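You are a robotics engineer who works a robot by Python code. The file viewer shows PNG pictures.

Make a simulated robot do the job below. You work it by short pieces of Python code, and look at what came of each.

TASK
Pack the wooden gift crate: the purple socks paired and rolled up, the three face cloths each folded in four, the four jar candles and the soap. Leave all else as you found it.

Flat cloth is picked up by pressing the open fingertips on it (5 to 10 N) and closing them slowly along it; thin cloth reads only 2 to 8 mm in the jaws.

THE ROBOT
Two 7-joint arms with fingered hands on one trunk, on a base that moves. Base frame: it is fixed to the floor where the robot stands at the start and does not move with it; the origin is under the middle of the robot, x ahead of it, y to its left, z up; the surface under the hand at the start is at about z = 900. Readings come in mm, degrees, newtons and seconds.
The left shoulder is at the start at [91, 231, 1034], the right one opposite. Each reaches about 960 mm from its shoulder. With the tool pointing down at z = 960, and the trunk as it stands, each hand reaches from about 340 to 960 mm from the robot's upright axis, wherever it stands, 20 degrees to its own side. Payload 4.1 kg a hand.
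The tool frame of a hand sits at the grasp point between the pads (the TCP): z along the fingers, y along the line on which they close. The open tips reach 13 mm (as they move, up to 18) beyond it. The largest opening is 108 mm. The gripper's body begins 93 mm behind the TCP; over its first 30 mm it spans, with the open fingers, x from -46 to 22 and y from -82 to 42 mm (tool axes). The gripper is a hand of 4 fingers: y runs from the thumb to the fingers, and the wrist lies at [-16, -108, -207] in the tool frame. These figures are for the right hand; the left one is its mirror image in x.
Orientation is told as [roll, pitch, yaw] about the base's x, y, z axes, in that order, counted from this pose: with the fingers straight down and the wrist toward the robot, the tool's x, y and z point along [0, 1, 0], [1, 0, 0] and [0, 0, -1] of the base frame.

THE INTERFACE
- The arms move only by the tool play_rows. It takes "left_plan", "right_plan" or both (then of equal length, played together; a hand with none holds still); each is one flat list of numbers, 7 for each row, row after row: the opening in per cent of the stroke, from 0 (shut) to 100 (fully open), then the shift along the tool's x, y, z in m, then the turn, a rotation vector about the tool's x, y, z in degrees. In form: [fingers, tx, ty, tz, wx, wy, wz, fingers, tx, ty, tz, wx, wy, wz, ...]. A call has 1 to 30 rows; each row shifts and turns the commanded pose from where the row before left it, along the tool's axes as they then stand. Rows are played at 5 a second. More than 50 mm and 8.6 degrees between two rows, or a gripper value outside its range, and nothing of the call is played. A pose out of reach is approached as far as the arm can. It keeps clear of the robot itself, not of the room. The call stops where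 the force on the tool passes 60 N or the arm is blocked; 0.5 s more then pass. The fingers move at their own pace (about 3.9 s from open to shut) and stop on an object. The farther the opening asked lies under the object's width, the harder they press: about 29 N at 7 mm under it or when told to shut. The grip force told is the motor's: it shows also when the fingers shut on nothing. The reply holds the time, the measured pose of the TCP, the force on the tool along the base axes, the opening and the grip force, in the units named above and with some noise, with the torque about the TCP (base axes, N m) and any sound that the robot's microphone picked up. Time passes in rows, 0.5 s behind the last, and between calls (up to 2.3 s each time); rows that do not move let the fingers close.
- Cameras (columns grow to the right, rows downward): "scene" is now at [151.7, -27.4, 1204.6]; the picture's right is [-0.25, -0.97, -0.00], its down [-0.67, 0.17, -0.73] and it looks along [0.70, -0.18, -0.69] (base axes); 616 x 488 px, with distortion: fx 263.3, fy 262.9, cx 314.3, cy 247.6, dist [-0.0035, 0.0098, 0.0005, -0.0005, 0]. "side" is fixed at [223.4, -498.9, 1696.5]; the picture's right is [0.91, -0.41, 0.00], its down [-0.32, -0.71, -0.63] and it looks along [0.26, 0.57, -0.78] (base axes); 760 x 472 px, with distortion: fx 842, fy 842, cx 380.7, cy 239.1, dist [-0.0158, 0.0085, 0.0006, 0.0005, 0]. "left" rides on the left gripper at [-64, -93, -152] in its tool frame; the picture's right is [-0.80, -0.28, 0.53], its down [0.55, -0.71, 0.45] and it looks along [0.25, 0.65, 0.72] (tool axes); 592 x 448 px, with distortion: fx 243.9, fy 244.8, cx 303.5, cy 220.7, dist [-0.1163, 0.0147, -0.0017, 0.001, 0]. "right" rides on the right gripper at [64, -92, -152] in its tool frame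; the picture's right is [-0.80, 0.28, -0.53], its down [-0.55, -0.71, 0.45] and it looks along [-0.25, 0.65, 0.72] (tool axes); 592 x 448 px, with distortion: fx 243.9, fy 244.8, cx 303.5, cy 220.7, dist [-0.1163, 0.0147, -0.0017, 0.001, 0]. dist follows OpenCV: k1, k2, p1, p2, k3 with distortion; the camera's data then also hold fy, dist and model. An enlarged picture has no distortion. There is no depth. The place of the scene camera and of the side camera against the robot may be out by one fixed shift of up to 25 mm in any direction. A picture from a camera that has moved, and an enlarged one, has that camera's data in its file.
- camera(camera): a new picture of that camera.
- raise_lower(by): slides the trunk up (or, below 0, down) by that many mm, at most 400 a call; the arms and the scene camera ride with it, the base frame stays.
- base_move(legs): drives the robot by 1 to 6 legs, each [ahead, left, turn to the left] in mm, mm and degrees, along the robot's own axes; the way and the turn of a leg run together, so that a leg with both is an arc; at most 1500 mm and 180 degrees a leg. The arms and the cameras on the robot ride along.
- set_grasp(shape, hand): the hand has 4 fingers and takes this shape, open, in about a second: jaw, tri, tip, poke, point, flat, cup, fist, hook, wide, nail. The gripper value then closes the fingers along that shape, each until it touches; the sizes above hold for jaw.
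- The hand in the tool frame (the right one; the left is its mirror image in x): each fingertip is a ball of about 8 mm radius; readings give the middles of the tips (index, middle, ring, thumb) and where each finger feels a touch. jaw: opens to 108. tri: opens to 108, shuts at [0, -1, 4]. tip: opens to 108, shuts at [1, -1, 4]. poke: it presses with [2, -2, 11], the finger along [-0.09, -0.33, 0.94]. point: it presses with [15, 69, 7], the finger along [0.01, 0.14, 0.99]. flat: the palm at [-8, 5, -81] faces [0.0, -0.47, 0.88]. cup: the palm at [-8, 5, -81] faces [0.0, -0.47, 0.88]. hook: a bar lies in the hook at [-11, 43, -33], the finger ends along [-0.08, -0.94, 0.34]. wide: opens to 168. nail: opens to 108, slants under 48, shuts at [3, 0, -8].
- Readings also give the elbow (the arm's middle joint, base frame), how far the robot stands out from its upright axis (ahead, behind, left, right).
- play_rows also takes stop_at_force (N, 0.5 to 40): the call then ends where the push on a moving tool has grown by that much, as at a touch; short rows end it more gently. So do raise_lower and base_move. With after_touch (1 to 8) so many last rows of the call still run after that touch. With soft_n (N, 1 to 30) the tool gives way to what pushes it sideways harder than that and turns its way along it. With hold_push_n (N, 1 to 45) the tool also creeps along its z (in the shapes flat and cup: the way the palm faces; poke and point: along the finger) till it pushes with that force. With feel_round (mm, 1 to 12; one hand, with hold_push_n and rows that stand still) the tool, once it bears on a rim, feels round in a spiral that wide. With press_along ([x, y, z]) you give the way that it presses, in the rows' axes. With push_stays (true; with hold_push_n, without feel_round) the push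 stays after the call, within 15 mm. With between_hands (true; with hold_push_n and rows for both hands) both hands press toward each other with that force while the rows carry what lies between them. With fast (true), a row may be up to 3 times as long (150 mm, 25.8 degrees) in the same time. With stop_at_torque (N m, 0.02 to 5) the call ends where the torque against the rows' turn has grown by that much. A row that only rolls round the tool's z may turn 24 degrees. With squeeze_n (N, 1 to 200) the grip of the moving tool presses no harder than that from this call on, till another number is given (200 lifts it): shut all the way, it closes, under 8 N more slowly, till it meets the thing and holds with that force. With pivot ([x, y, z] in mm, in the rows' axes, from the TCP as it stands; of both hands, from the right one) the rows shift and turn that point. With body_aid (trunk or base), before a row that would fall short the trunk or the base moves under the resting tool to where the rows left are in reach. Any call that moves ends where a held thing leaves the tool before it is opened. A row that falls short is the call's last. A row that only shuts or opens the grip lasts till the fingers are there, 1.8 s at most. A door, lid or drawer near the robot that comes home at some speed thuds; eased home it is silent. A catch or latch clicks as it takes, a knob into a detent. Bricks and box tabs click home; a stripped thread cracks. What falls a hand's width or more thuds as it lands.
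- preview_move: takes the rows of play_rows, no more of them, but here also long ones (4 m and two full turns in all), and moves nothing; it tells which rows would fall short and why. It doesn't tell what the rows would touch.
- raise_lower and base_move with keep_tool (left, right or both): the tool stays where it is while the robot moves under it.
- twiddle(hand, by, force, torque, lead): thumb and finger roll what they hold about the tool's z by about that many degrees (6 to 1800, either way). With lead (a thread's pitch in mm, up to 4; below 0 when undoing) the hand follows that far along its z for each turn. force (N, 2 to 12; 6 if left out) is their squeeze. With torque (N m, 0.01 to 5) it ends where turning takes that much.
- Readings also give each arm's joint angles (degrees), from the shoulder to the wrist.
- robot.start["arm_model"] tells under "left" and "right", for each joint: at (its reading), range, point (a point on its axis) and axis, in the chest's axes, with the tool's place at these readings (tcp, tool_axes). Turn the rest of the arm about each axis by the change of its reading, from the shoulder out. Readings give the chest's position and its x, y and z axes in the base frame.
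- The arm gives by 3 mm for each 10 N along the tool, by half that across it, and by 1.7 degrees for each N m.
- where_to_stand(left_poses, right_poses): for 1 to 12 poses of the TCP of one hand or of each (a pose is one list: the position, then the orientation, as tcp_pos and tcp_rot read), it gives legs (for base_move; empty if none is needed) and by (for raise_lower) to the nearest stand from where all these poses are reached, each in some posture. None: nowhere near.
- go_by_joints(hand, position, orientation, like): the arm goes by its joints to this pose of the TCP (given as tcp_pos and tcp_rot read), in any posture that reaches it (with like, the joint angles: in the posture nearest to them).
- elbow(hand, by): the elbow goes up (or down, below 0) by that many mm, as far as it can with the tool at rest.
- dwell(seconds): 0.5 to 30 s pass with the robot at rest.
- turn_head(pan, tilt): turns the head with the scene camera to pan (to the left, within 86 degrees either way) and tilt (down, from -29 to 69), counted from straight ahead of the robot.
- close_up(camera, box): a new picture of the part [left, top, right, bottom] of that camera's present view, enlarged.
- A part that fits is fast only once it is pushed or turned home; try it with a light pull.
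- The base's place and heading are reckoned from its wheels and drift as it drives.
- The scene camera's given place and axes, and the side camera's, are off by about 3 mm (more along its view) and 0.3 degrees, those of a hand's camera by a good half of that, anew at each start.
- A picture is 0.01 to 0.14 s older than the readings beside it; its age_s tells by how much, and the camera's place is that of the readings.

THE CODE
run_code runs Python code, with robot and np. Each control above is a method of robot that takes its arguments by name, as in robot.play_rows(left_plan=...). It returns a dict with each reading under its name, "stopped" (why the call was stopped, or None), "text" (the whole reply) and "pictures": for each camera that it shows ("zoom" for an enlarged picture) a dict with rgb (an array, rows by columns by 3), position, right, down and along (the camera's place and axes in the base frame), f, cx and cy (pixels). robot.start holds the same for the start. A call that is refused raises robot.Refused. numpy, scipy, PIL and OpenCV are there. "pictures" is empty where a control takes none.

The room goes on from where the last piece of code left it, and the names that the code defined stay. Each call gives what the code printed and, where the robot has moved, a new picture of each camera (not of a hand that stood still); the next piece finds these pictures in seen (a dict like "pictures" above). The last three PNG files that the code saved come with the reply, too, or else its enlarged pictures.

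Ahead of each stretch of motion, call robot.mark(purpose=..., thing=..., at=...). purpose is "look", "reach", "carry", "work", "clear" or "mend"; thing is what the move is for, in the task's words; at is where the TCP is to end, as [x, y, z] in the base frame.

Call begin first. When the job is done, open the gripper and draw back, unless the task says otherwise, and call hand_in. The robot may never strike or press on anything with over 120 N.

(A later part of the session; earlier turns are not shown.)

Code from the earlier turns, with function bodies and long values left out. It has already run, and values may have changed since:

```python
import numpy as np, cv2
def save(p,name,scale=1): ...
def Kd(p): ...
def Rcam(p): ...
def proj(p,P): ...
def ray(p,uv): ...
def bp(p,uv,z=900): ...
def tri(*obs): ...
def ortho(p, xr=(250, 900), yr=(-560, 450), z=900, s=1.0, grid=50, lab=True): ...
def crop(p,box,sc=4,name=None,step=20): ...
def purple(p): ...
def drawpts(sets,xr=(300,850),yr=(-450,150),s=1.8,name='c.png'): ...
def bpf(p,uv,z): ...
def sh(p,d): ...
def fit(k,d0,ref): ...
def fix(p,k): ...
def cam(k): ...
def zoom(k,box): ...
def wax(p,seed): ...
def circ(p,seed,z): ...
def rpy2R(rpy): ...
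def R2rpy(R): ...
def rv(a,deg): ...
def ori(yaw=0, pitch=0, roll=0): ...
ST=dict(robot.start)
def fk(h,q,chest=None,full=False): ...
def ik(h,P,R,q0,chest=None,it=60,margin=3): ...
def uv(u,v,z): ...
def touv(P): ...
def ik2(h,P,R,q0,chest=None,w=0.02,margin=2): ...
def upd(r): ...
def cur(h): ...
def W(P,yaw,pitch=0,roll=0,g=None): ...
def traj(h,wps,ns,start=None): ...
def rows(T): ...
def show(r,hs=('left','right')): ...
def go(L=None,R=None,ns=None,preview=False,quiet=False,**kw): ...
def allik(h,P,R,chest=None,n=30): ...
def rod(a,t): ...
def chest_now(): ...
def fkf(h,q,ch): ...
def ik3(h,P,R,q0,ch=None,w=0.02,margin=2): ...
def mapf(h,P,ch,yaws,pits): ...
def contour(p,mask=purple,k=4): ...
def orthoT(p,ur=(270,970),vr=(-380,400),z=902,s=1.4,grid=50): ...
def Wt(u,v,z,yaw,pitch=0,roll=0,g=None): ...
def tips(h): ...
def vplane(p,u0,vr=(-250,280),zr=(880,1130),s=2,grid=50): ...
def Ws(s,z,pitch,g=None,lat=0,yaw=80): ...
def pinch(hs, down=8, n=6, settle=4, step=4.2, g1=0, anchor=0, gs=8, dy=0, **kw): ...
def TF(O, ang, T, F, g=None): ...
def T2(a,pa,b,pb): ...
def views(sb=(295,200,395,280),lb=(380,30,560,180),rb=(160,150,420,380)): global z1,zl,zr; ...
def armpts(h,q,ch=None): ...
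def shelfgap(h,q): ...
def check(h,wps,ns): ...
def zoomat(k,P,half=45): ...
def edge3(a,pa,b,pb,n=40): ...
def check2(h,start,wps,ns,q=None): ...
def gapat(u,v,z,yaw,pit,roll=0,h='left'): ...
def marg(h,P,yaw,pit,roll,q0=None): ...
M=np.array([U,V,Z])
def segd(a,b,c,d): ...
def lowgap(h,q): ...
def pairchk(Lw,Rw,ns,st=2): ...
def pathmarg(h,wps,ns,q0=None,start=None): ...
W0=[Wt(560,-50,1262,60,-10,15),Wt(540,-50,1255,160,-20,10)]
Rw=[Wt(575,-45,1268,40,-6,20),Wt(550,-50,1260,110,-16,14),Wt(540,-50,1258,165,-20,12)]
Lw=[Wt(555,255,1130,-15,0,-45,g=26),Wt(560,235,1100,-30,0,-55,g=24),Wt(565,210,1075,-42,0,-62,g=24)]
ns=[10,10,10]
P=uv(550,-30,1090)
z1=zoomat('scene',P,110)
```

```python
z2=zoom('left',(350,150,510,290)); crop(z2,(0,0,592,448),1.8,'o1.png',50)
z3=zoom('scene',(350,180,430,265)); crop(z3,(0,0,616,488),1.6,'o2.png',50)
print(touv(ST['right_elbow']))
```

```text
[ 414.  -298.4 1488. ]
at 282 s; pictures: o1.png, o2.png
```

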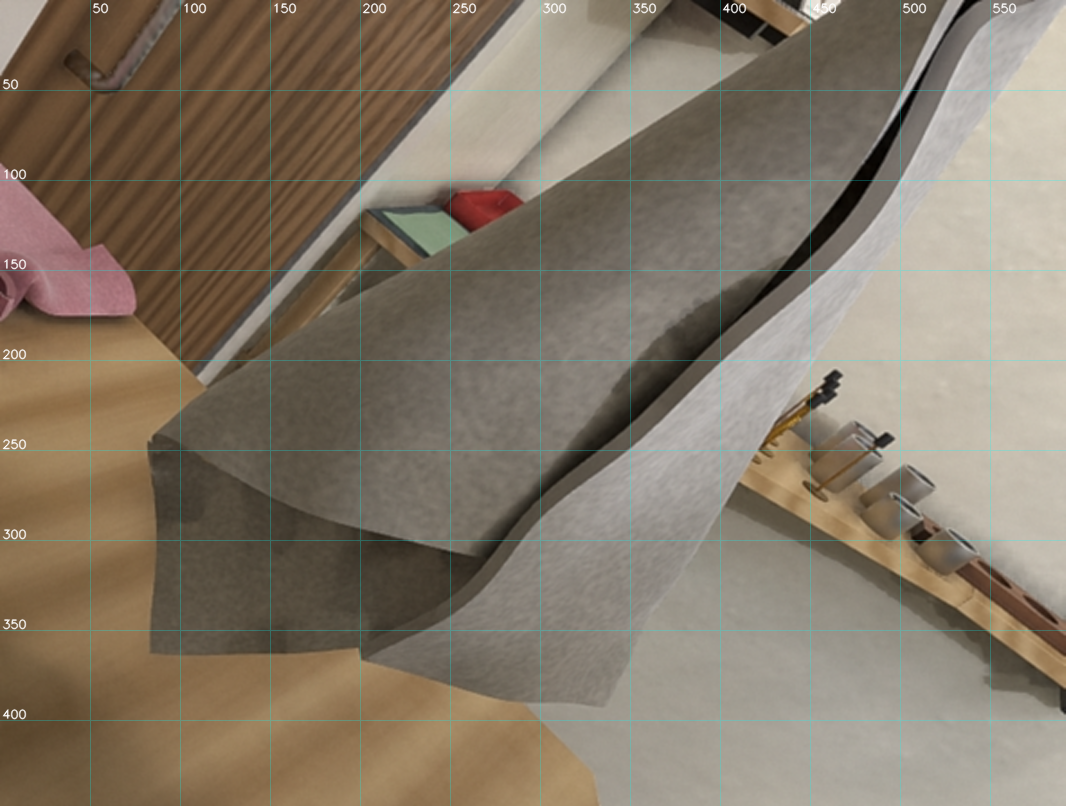

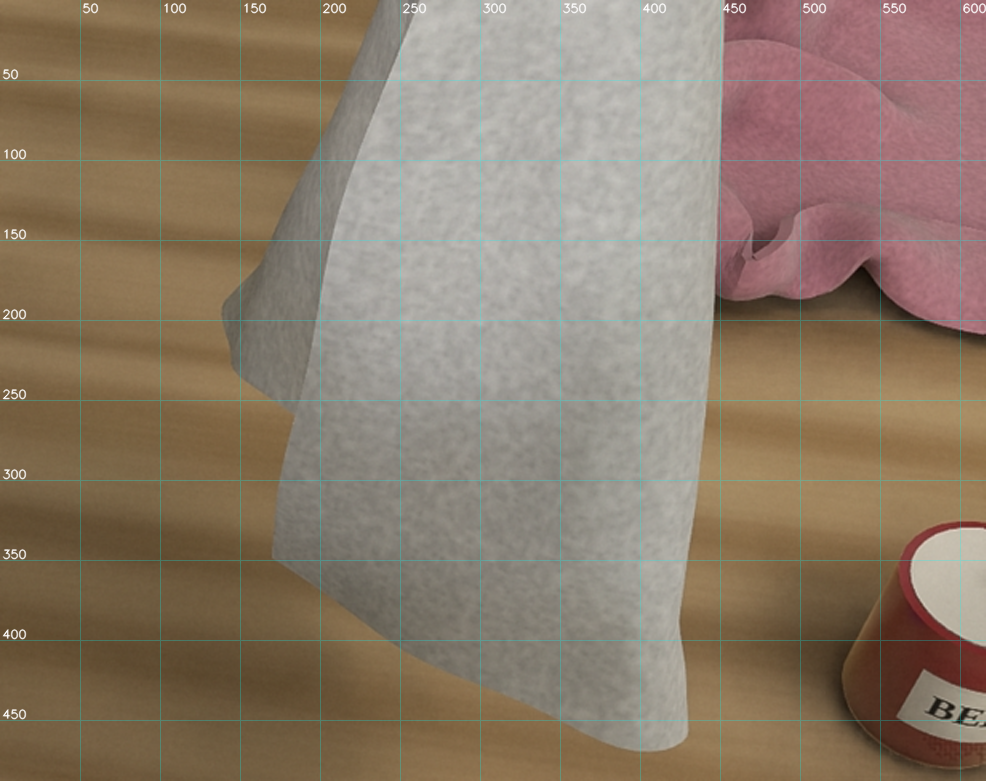

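```python
print('D',T2(z2,(200,366),z3,(170,348)))
E1=edge3(z2,[(200,366),(235,350),(265,332),(300,290),(345,250),(395,202),(420,180)],z3,[(170,348),(175,300),(188,250),(200,185),(215,115),(240,45),(258,0)])
print(E1[::2])
E2=edge3(z2,[(200,366),(245,379),(285,390),(315,392),(335,392)],z3,[(170,348),(240,402),(330,442),(385,466),(420,466)])
print(E2[::2])
E3=edge3(z2,[(86,243),(150,275),(200,293),(235,302)],z3,[(139,195),(143,222),(160,240),(184,258)])
print(E3[::3])
for p in [(200,293),(235,302),(268,309)]:
    rr=ray(z2,np.array([p]))[0]; o=np.array(z2['position'])
    print(p,[touv(o+rr*t).round().tolist() for t in (400,430,460)])
```

```text
D ([525.5, -30.7, 1013.6], [0.4, 0.4])
[[ 525.5  -30.7 1013.6]
 [ 521.2  -29.2 1029.6]
 [ 518.7  -27.9 1045.7]
 [ 518.7  -27.8 1060.3]
 [ 521.8  -28.7 1074.6]
 [ 522.9  -28.5 1088.3]
 [ 523.1  -28.  1101.8]
 [ 523.6  -27.8 1114.3]
 [ 524.4  -27.8 1126.5]
 [ 525.2  -28.3 1138.1]
 [ 525.8  -29.4 1148.8]
 [ 529.   -31.4 1153.3]
 [ 532.1  -33.3 1157.7]]
[[ 525.5  -30.7 1013.6]
 [ 519.7  -35.6 1014.8]
 [ 514.2  -38.5 1017.4]
 [ 508.6  -42.  1019.7]
 [ 503.   -46.7 1021.3]
 [ 497.1  -55.  1021.1]
 [ 491.5  -64.2 1021.3]
 [ 486.5  -73.5 1022.3]
 [ 481.4  -82.7 1023.7]
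 [ 476.3  -91.8 1025.4]
 [ 474.  -101.9 1022.3]
 [ 471.  -110.7 1023.4]
 [ 471.5 -120.4 1021.3]]
[[ 608.8  -14.7 1021.1]
 [ 597.1  -13.3 1028.3]
 [ 584.8  -13.6 1032.8]
 [ 573.3  -14.4 1037.4]
 [ 563.   -16.2 1041.9]
 [ 556.8  -20.2 1043.7]
 [ 549.9  -23.8 1046.5]
 [ 543.2  -27.4 1049.5]
 [ 537.6  -29.9 1052.6]]
(200, 293) [[552.0, -25.0, 1045.0], [554.0, -53.0, 1033.0], [556.0, -80.0, 1021.0]]
(235, 302) [[538.0, -30.0, 1053.0], [539.0, -57.0, 1042.0], [540.0, -85.0, 1030.0]]
(268, 309) [[525.0, -33.0, 1060.0], [526.0, -61.0, 1050.0], [526.0, -89.0, 1039.0]]
at 282 s; pictures: none, as the robot has not moved
```

```python
Rg=ori(-58,8,-72); Ru=M@Rg
print('x',Ru[:,0].round(2).tolist(),'y',Ru[:,1].round(2).tolist(),'z',Ru[:,2].round(2).tolist())
G=np.array([508,-41.5,1032.])
p2=G-2*Ru[:,2]; p1=p2-7*Ru[:,1]; pre=p1-42*Ru[:,2]
print(p1,pre)
Lw=[Wt(548,80,1060,-53,5,-69,g=24),Wt(*pre,-58,8,-72,g=24)]
ns=[5,4]
go(L=Lw+[Wt(*p1,-58,8,-72)],ns=ns+[3],preview=True); pairchk(Lw+[Wt(*p1,-58,8,-72)],None,ns+[3],3)
robot.mark(purpose='mend',thing='white face cloth',at=uv(*p2).tolist())
r=go(L=Lw,ns=ns)
z1=zoomat('scene',uv(*G),45); save(z1,'o1.png',1.5)
z2=zoomat('left',uv(*G),100); save(z2,'o2.png',1.5)
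```

```text
x [0.29, 0.16, -0.94] y [0.78, -0.61, 0.14] z [-0.55, -0.78, -0.31]
[ 503.6  -35.7 1031.6] [ 526.8   -3.1 1044.5]
left max step 34.6 max turn 3.7
every row is in reach
left fingertips at the last pose, as now bent (base frame): [[465.0, -227.0, 1043.0], [472.0, -226.0, 1025.0], [481.0, -224.0, 1010.0], [447.0, -190.0, 1028.0]]
0 arms 322 | shelf 77 113 | low ('sea', 146) ('table', 401)
3 arms 300 | shelf 86 113 | low ('sea', 115) ('table', 401)
6 arms 263 | shelf 107 113 | low ('sea', 86) ('table', 401)
9 arms 248 | shelf 124 113 | low ('pine', 66) ('table', 401)
12 arms 239 | shelf 144 113 | low ('pine', 52) ('table', 401)
t 285.5 stopped: None
  left pos [494.4, -183.8, 1044.9] uv [527.4  -3.6] rot [-72.2, -7.8, -57.7] F [0.3, -1.1, -1.0] open 27.0 grip 0.0 q [  88   40 -116   80 -136  -48  -65]
  | left joints allow a turn about the tool's z of: [90.0, -170.0]
at 286 s; pictures: scene, left, side, o1.png, o2.png
```

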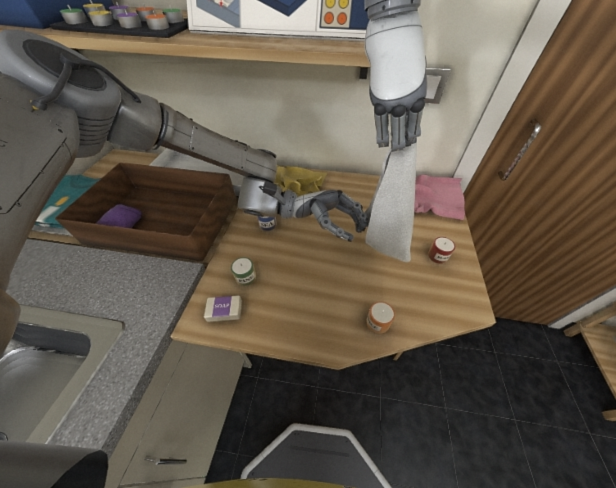

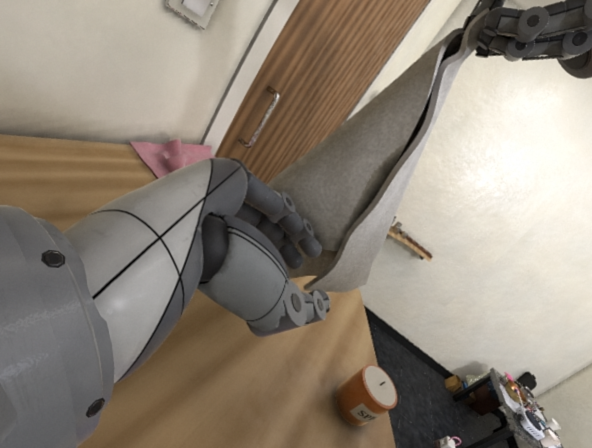

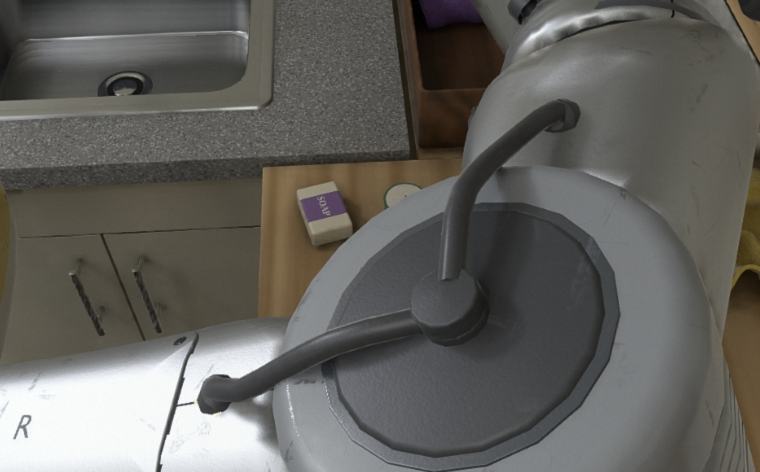

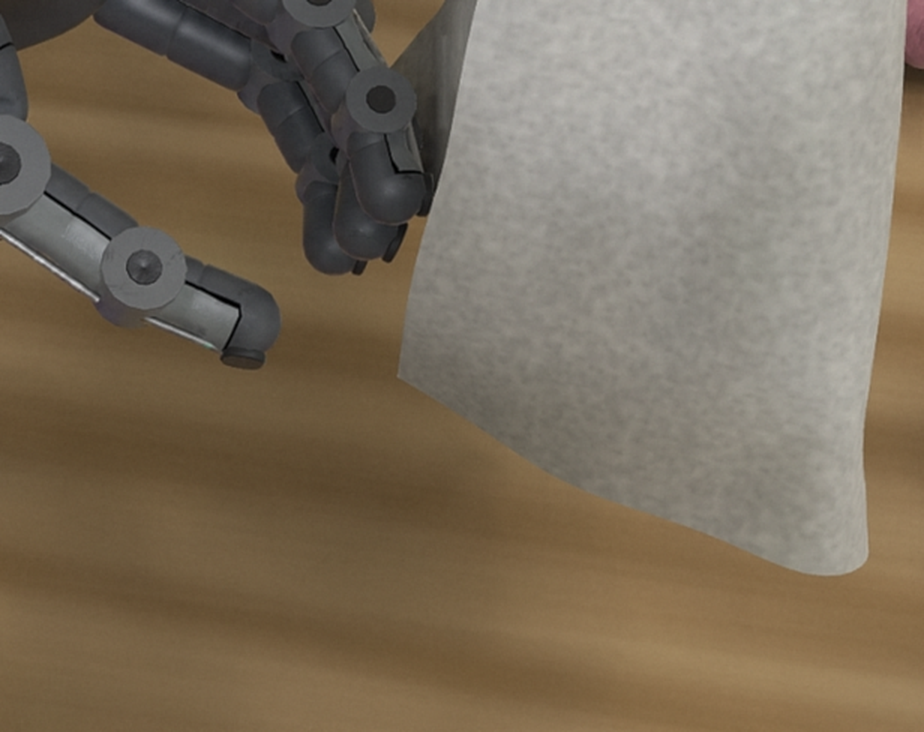

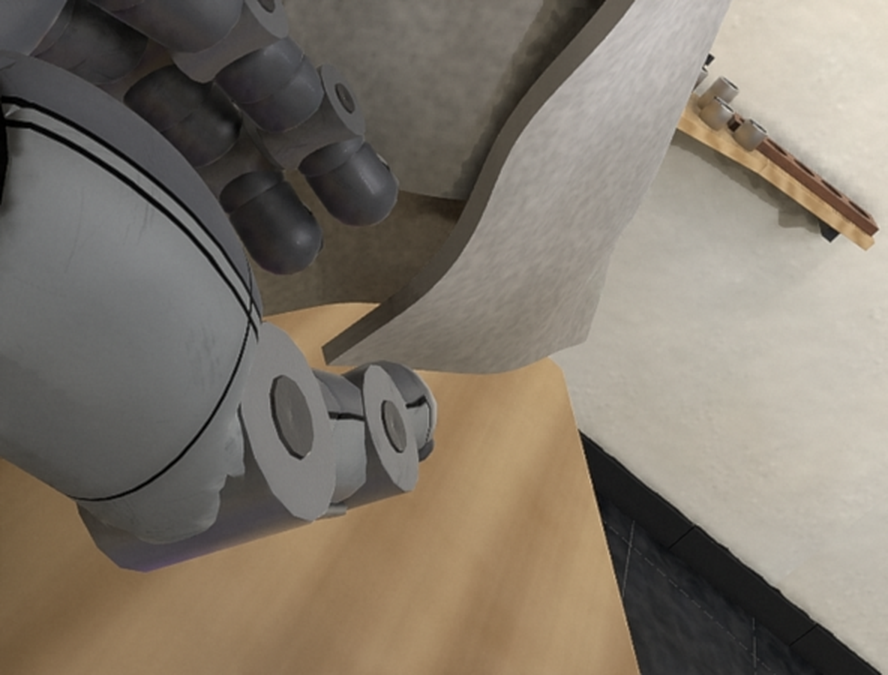

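```python
Dn=np.array(T2(z1,(399/1.5,376/1.5),z2,(325/1.5,360/1.5))[0]); print(Dn)
dd=Dn-np.array([525.5,-30.7,1013.6])
assert np.linalg.norm(dd)<10
p1=p1+dd; p2=p2+dd
r=go(L=[Wt(*p1,-58,8,-72,g=24),Wt(*p2,-58,8,-72,g=0),Wt(*p2,-58,8,-72,g=0)],ns=[4,5,3],squeeze_n=10)
print(ST['left_fingertips'],tips('left'))
z1=zoomat('scene',uv(*G),45); save(z1,'o1.png',1.5)
z2=zoomat('left',uv(*G),100); save(z2,'o2.png',1.5)
```

```text
[ 520.7  -29.4 1013.1]
t 289.4 stopped: None
  left pos [460.2, -209.4, 1032.5] uv [504.1 -39.4] rot [-72.0, -8.1, -58.3] F [1.3, -0.1, -3.1] open 4.0 grip 10.2 q [  87   38 -114   83 -134  -44  -69]
  | left_mean force: [1.45, -0.17, -3.09] | right_mean force: [0.07, 1.97, -2.12] | left joints allow a turn about the tool's z of: [100.0, -180.0]
[[-8.5, 9.5, 3.8], [9.9, 7.1, 3.7], [26.5, 3.9, -0.4], [-0.2, -9.4, 1.4]] [[ 506.8  -49.5 1040.7]
 [ 510.5  -45.  1023. ]
 [ 515.2  -37.2 1008.2]
 [ 495.9  -34.7 1030.9]]
at 291 s; pictures: scene, left, side, o1.png, o2.png
```

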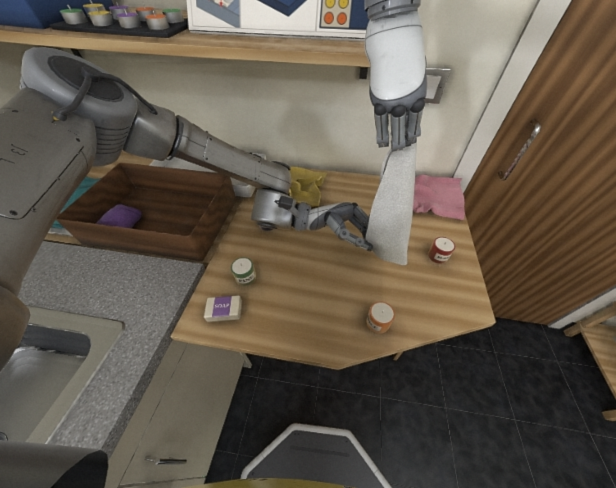

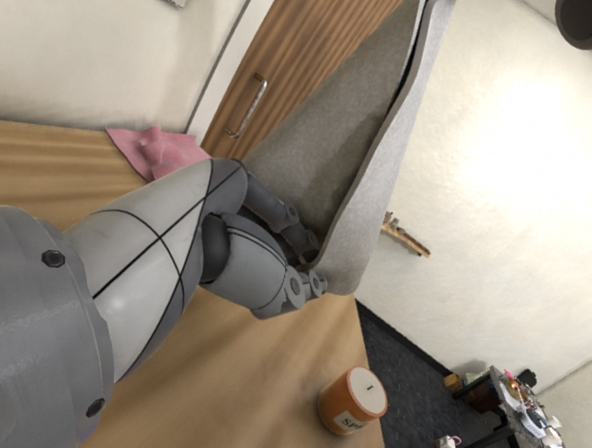

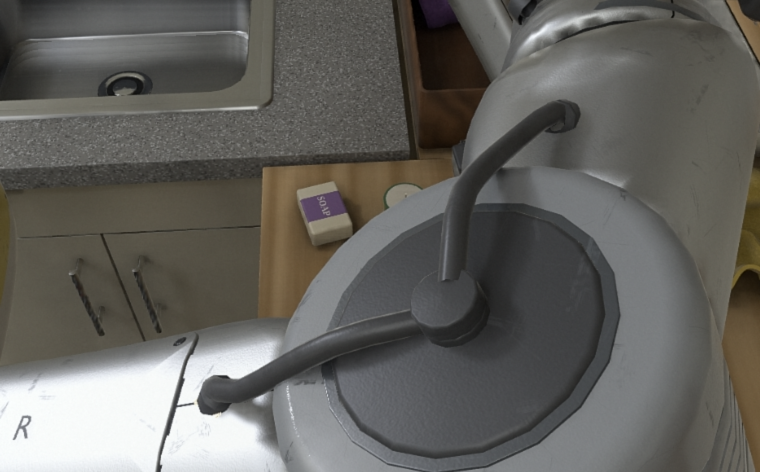

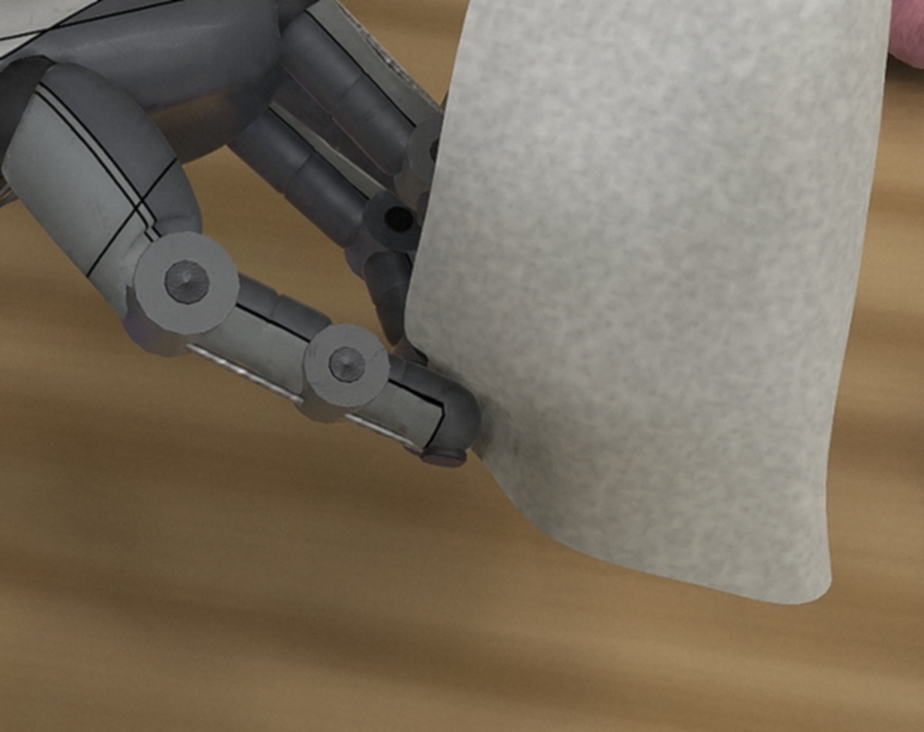

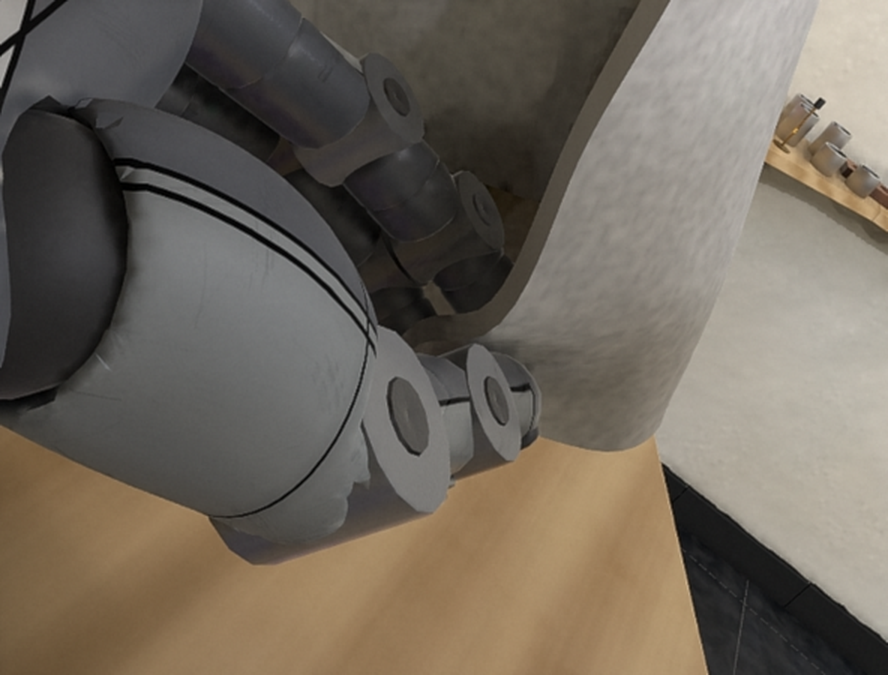

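```python
Lw=[Wt(512,30,1058,-50,6,-58),Wt(525,100,1120,-35,3,-32),Wt(530,128,1172,-22,0,-8)]
Rw=[Wt(537,-72,1250,164,-19,0),Wt(533,-92,1218,162,-17,-18),Wt(530,-95,1172,160,-15,-35)]
ns=[4,5,5]
TL=traj('left',Lw,ns);TR=traj('right',Rw,ns); print(np.linalg.norm(TL[:,:3]-TR[:,:3],axis=1).round())
go(L=Lw,R=Rw,ns=ns,preview=True); pairchk(Lw,Rw,ns,3)
```

```text
[228. 226. 222. 219. 219. 217. 216. 215. 216. 216. 215. 215. 218. 221.
 223.]
left max step 24.5 max turn 7.4
right max step 12.1 max turn 4.4
every row is in reach
left fingertips at the last pose, as now bent (base frame): [[546.0, -72.0, 1169.0], [551.0, -54.0, 1166.0], [554.0, -36.0, 1168.0], [533.0, -58.0, 1169.0]]
right fingertips at the last pose, as now bent (base frame): [[459.0, -272.0, 1162.0], [461.0, -259.0, 1174.0], [465.0, -246.0, 1186.0], [473.0, -272.0, 1172.0]]
0 arms 236 | shelf 143 108 | low ('pine', 55) ('table', 401)
3 arms 244 | shelf 122 107 | low ('pine', 87) ('spice', 398)
6 arms 244 | shelf 104 106 | low ('pine', 158) ('berry', 384)
9 arms 236 | shelf 128 108 | low ('pine', 219) ('berry', 349)
12 arms 222 | shelf 156 114 | low ('pine', 279) ('berry', 299)
14 arms 221 | shelf 155 121 | low ('pine', 297) ('berry', 280)
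at 293 s; pictures: scene, side
```

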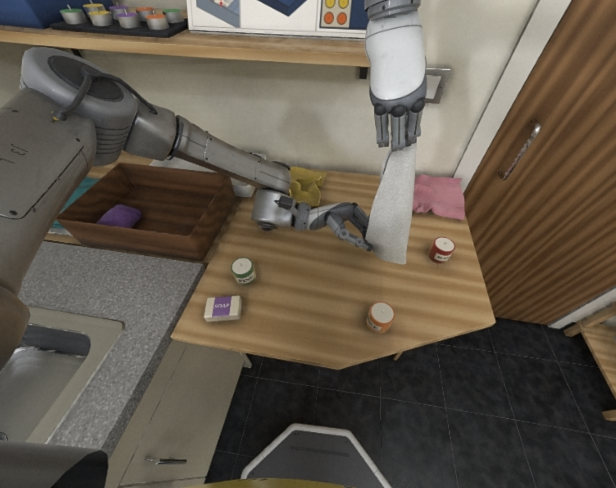

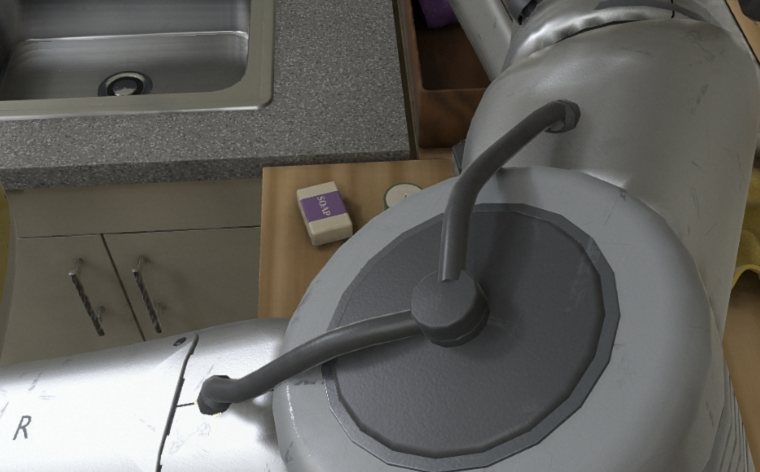

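```python
Lw=[Wt(512,30,1068,-50,6,-58),Wt(525,100,1135,-35,3,-32),Wt(530,128,1178,-22,0,-8)]
Rw=[Wt(537,-72,1260,164,-19,0),Wt(533,-92,1233,162,-17,-18),Wt(530,-95,1178,160,-15,-35)]
robot.mark(purpose='mend',thing='white face cloth',at=uv(530,128,1178).tolist())
r=go(L=Lw,R=Rw,ns=ns)
z1=zoomat('scene',uv(530,15,1060),125); save(z1,'o1.png',1.5)
```

```text
t 297.3 stopped: None
  left pos [542.7, -60.2, 1178.0] uv [530.6 129. ] rot [-8.2, 0.1, -21.9] F [0.2, -1.3, -0.7] open 0.2 grip 9.8 q [ 144   46 -145  115  -93   19  -90]
  right pos [465.8, -268.8, 1178.1] uv [529.6 -93.3] rot [-35.4, 14.8, 160.1] F [1.4, 1.0, -0.8] open 4.1 grip 10.3 q [  84   65  -65  108  136  -80 -132]
  | left joints allow a turn about the tool's z of: [10.0, -360.0] | right joints allow a turn about the tool's z of: [160.0, -80.0]
at 298 s; pictures: scene, right, left, side, o1.png
```

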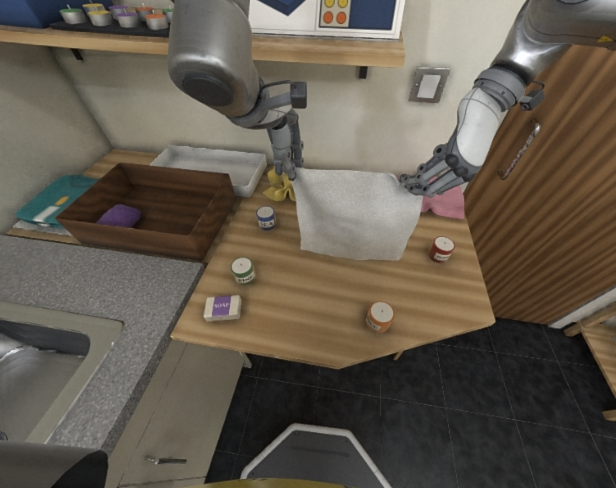

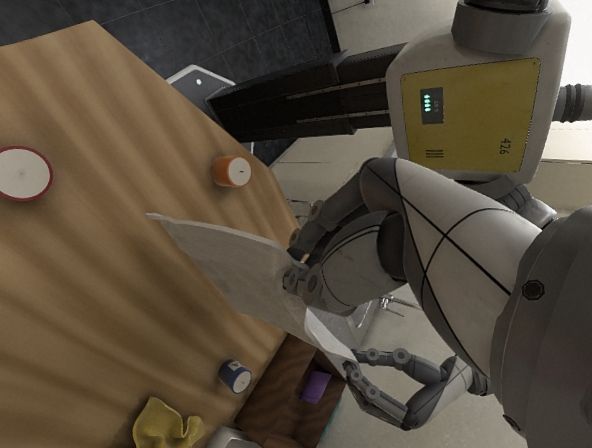

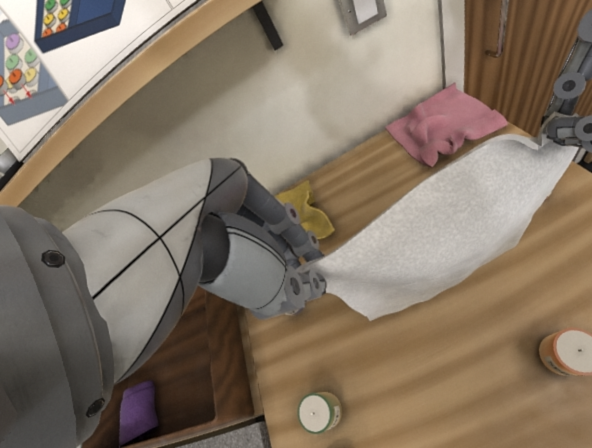

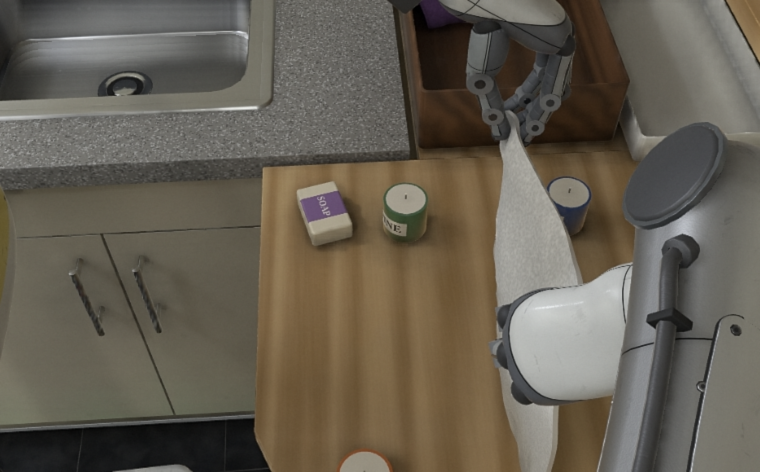

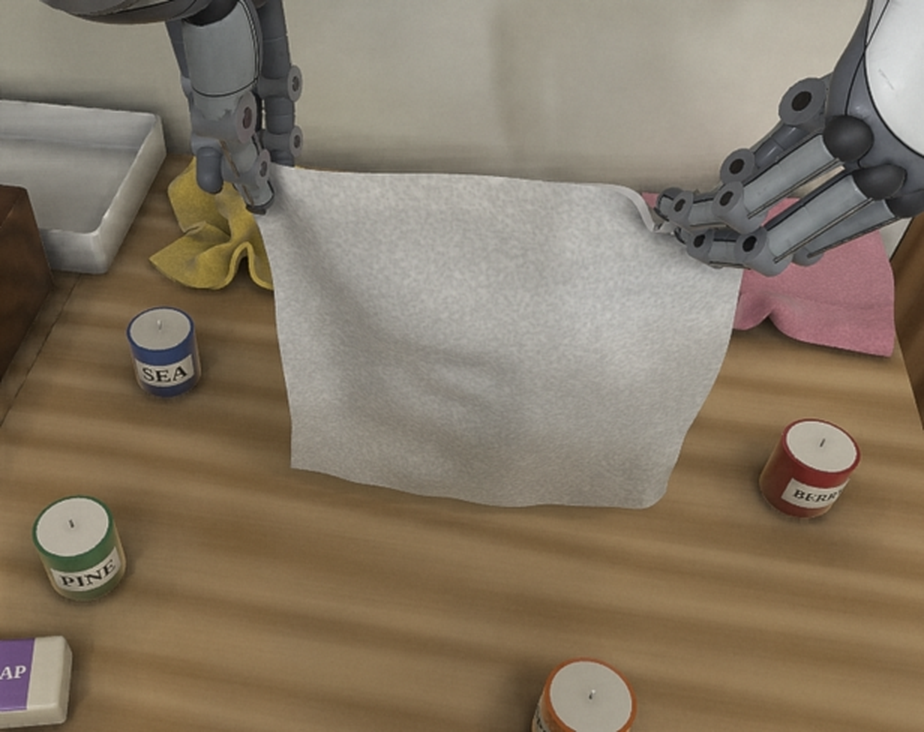

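```python
zl=zoom('left',(330,120,592,340)); crop(zl,(0,0,592,448),1.6,'o1.png',50)
zr=zoom('right',(130,190,370,380)); crop(zr,(0,0,592,448),1.6,'o2.png',50)
zs=zoom('side',(440,130,640,472)); crop(zs,(0,0,760,472),1.4,'o3.png',50)
```

```text
at 298 s; pictures: o1.png, o2.png, o3.png
```

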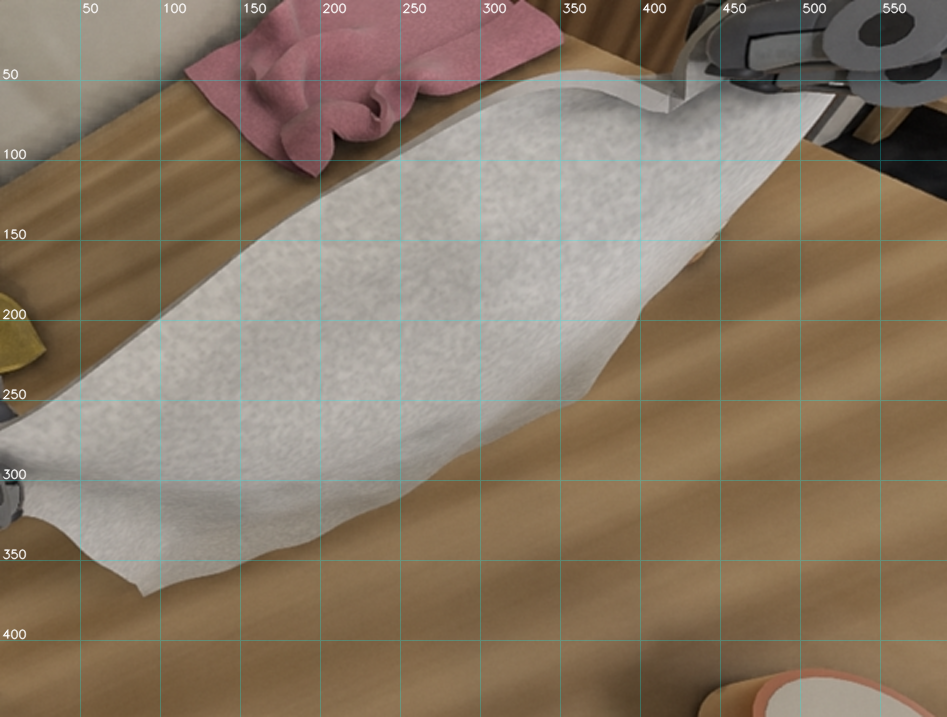

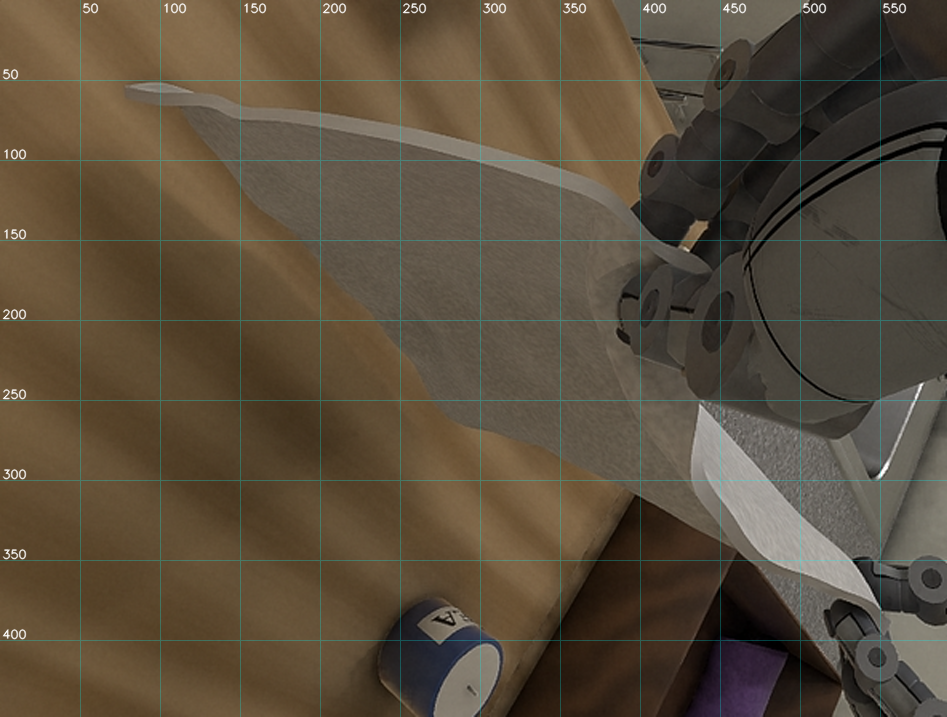

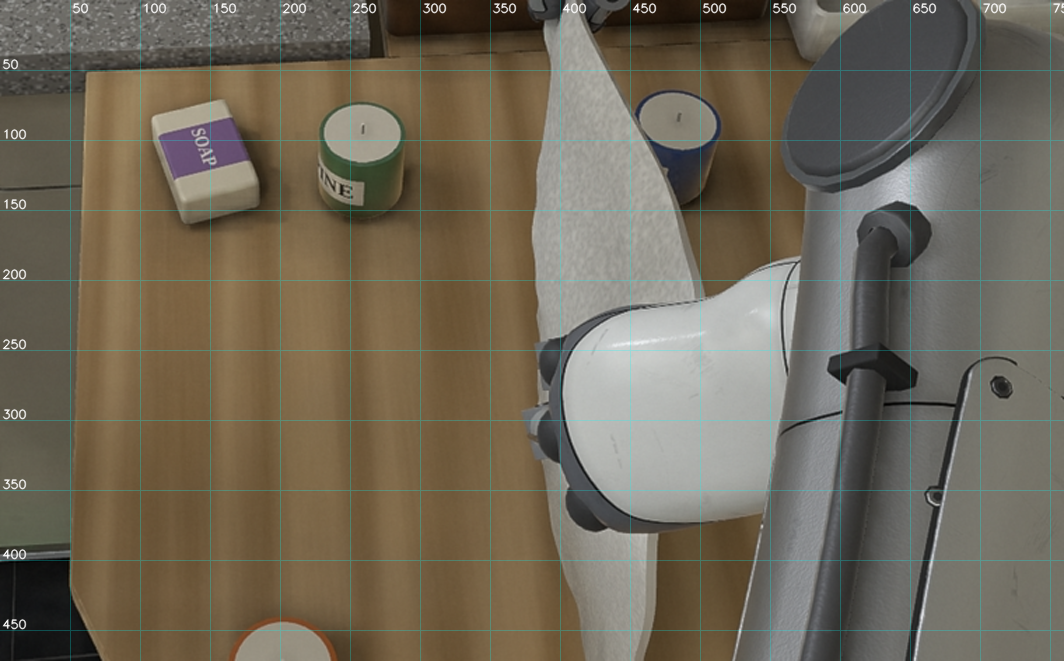

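```python
S=np.array([(291,467),(340,478),(400,490),(450,496),(490,505),(530,503),(590,507),(650,508),(664,497)])/1.5
E=edge3(z1,S,zr,[(290,266),(272,250),(255,220),(232,195),(200,160),(160,127),(135,92),(112,66),(78,56)]); print(E[::2])
E=edge3(z1,S[:-1],zl,[(89,372),(140,356),(200,335),(250,310),(290,282),(330,263),(362,249)]); print(E[::2])
E=edge3(z1,np.array([(664,497),(675,460),(700,405),(722,360),(738,300),(742,270)])/1.5,zr,[(78,56),(125,60),(150,70),(220,76),(300,95),(372,117)]); print(E[::2])
```

```text
[[ 543.1  128.1  935.6]
 [ 543.7  109.3  926.4]
 [ 538.1   81.4  929.5]
 [ 535.2   54.   929.1]
 [ 534.3   27.5  930.4]
 [ 532.8    1.1  930.2]
 [ 533.7  -23.6  928.2]
 [ 535.7  -49.   932.8]
 [ 533.3  -72.8  937.2]
 [ 531.2  -96.   943.2]
 [ 533.5 -113.5  943.5]
 [ 540.4 -127.3  948.9]]
[[ 538.1  124.4  936.1]
 [ 533.8   98.7  937.1]
 [ 529.7   72.7  938.8]
 [ 525.6   47.5  941.1]
 [ 522.    23.9  946.1]
 [ 521.9   -0.9  943.6]
 [ 523.4  -24.6  942.2]
 [ 526.8  -48.8  944.1]
 [ 528.1  -73.   943.8]
 [ 525.7  -92.9  949.9]
 [ 523.2 -111.8  956.2]]
[[ 540.8 -128.   950.8]
 [ 538.6 -127.   975. ]
 [ 534.8 -124.8 1000.7]
 [ 536.7 -125.9 1019.6]
 [ 536.8 -126.7 1039.5]
 [ 534.4 -127.  1060.6]
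 [ 531.6 -127.  1080.8]
 [ 529.2 -125.4 1098.2]
 [ 528.2 -123.6 1115.7]
 [ 526.8 -121.  1130.3]
 [ 525.6 -118.3 1143.8]
 [ 523.2 -114.9 1154.8]]
at 298 s; pictures: none, as the robot has not moved
```

```python
Lw=[Wt(610,128,1182,-20,10,-8),Wt(675,128,1174,-20,20,-8),Wt(645,128,1156,-20,12,-8),Wt(595,128,1108,-16,0,-8),Wt(515,128,1022,-10,-15,-6)]
Rw=[Wt(610,-93,1176,160,-20,-35),Wt(675,-93,1165,160,-22,-35),Wt(645,-93,1147,160,-20,-35),Wt(595,-93,1099,160,-12,-35),Wt(515,-93,1013,160,0,-35)]
ns=[4,5,4,3,5]
go(L=Lw,R=Rw,ns=ns,preview=True); pairchk(Lw,Rw,ns,2)
print(pathmarg('left',Lw+[Wt(630,128,935,-20,-25,-5)],ns+[8]),pathmarg('right',Rw+[Wt(625,-93,940,160,0,-35)],ns+[8]))
```

```text
left max step 31.0 max turn 4.7
right max step 31.0 max turn 3.2
every row is in reach
left fingertips at the last pose, as now bent (base frame): [[532.0, -66.0, 1016.0], [534.0, -47.0, 1016.0], [532.0, -29.0, 1019.0], [518.0, -55.0, 1022.0]]
right fingertips at the last pose, as now bent (base frame): [[443.0, -267.0, 1005.0], [448.0, -253.0, 1016.0], [455.0, -242.0, 1028.0], [459.0, -267.0, 1011.0]]
0 arms 221 | shelf 154 120 | low ('pine', 303) ('berry', 285)
2 arms 220 | shelf 131 103 | low ('pine', 303) ('berry', 284)
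4 arms 220 | shelf 97 81 | low ('pine', 304) ('berry', 283)
6 arms 222 | shelf 74 69 | low ('sea', 294) ('berry', 282)
8 arms 224 | shelf 57 65 | low ('sea', 281) ('berry', 281)
10 arms 224 | shelf 56 65 | low ('sea', 276) ('berry', 275)
12 arms 222 | shelf 65 68 | low ('sea', 276) ('berry', 265)
14 arms 219 | shelf 79 73 | low ('sea', 268) ('berry', 244)
16 arms 216 | shelf 88 81 | low ('pine', 246) ('berry', 204)
18 arms 214 | shelf 94 91 | low ('pine', 209) ('berry', 159)
20 arms 212 | shelf 103 107 | low ('pine', 174) ('berry', 121)
21 arms 212 | shelf 105 112 | low ('pine', 168) ('berry', 115)
(9, 37, [83.0, 39.0, -97.0, 68.0, -85.0, 54.0, -134.0]) (16, 16, [66.0, 35.0, -61.0, 59.0, 121.0, -99.0, -153.0])
at 298 s; pictures: scene, side
```

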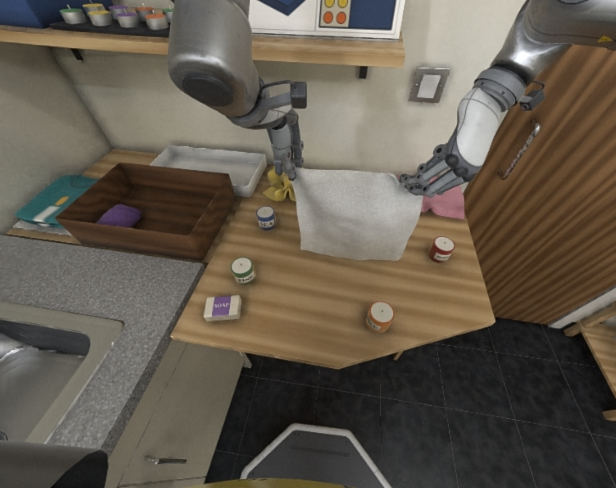

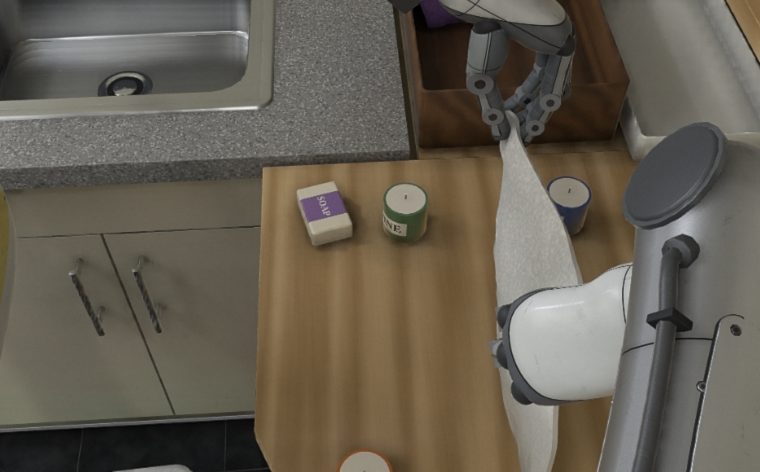

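```python
Lw=[Wt(610,128,1178,-21,5,-8),Wt(662,128,1168,-21,8,-8)]
Rw=[Wt(610,-93,1172,160,-18,-35),Wt(662,-93,1159,160,-20,-35)]
ns=[4,4]; check('left',Lw,ns)
robot.mark(purpose='work',thing='white face cloth',at=uv(510,128,1020).tolist())
r=go(L=Lw,R=Rw,ns=ns)
z1=zoomat('scene',uv(660,15,1040),100); save(z1,'o1.png',1.5)
```

```text
left shelf/wall gap [154, 127, 86, 57, 42, 42]
t 300.5 stopped: None
  left pos [665.1, -106.5, 1167.5] uv [661.4 127.4] rot [-8.0, -7.9, -21.2] F [0.0, -0.7, -0.2] open 0.4 grip 9.8 q [ 124   49 -126   96 -102   29  -97]
  right pos [590.5, -314.0, 1159.1] uv [662.3 -93.1] rot [-34.8, 20.0, 160.0] F [-0.6, 3.0, -0.3] open 4.1 grip 10.0 q [  85   52  -66   81  128  -89 -145]
  | left joints allow a turn about the tool's z of: [10.0, -360.0] | right joints allow a turn about the tool's z of: [180.0, -50.0]
at 301 s; pictures: scene, right, left, side, o1.png
```

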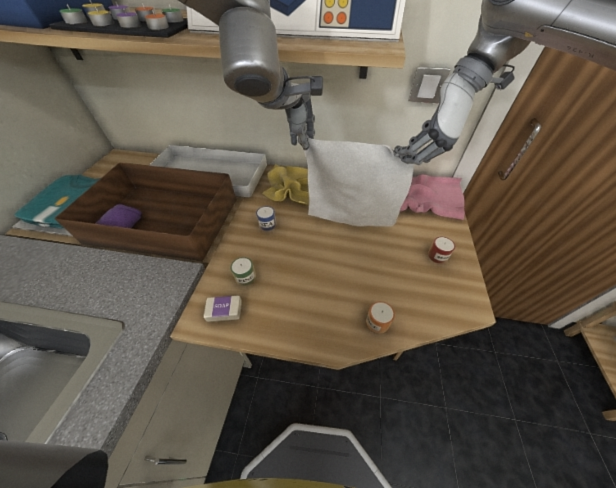

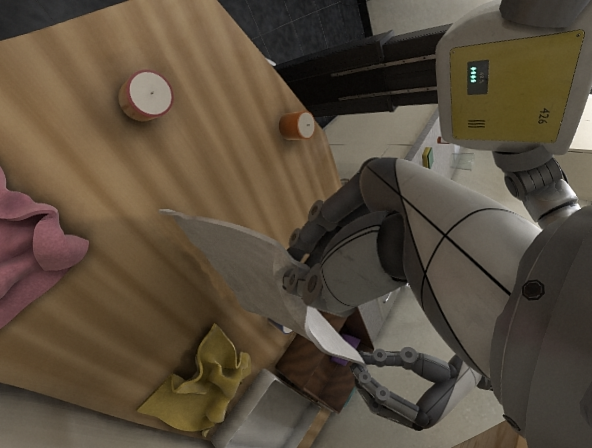

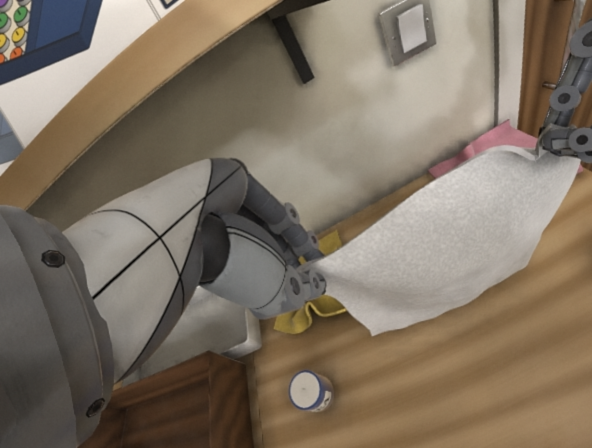

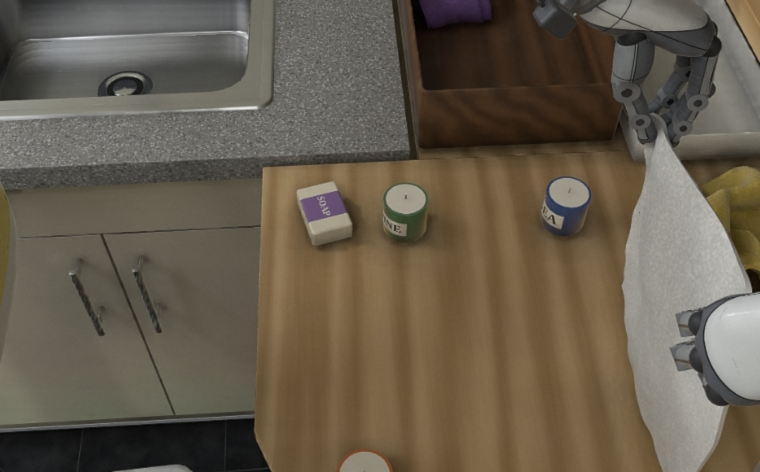

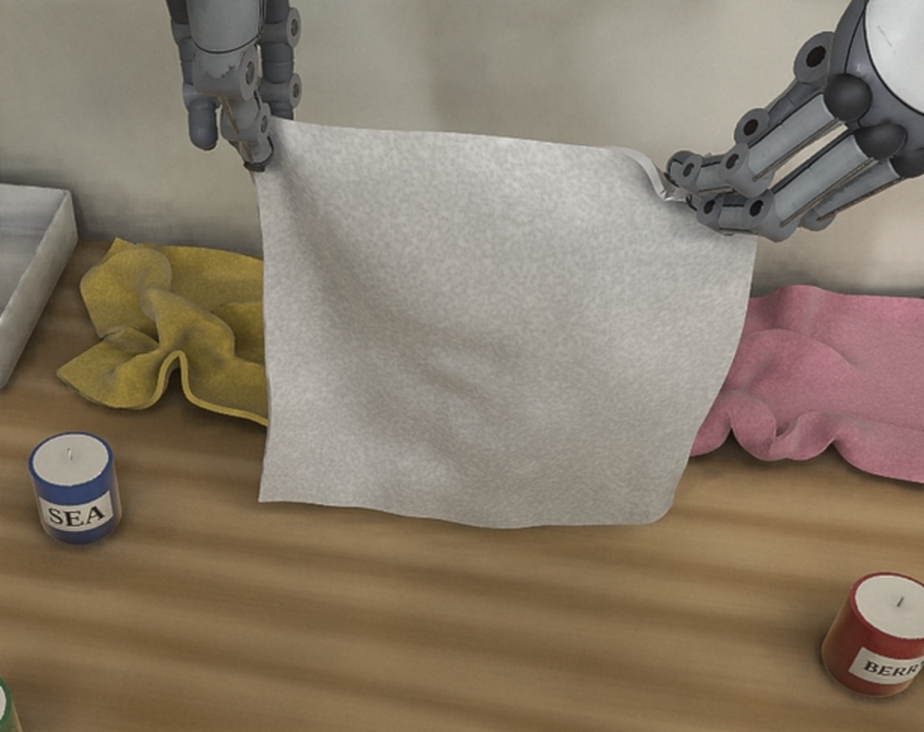

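```python
Lw=[Wt(635,128,1156,-20,3,-8),Wt(595,128,1124,-18,-3,-8),Wt(550,128,1074,-14,-10,-7),Wt(505,128,1022,-10,-16,-6)]
Rw=[Wt(635,-93,1147,160,-18,-35),Wt(595,-93,1115,160,-13,-35),Wt(550,-93,1065,160,-7,-35),Wt(505,-93,1013,160,0,-35)]
ns=[3,3,3,4]
r=go(L=Lw,R=Rw,ns=ns)
z1=zoomat('scene',uv(570,15,950),100); save(z1,'o1.png',1.5)
```

```text
t 307.5 stopped: None
  left pos [519.0, -52.4, 1022.4] uv [505.6 128.3] rot [-5.9, 15.9, -10.1] F [-0.1, -0.5, -1.0] open 0.4 grip 9.8 q [ 115   46 -126  109  -98   39  -82]
  right pos [442.8, -260.1, 1012.4] uv [505.1 -93. ] rot [-35.0, -0.1, 160.1] F [2.1, 1.4, 1.3] open 4.0 grip 10.0 q [  71   56  -72  100  135  -79 -138]
  | left joints allow a turn about the tool's z of: [30.0, -360.0] | right joints allow a turn about the tool's z of: [170.0, -70.0]
at 308 s; pictures: scene, right, left, side, o1.png
```

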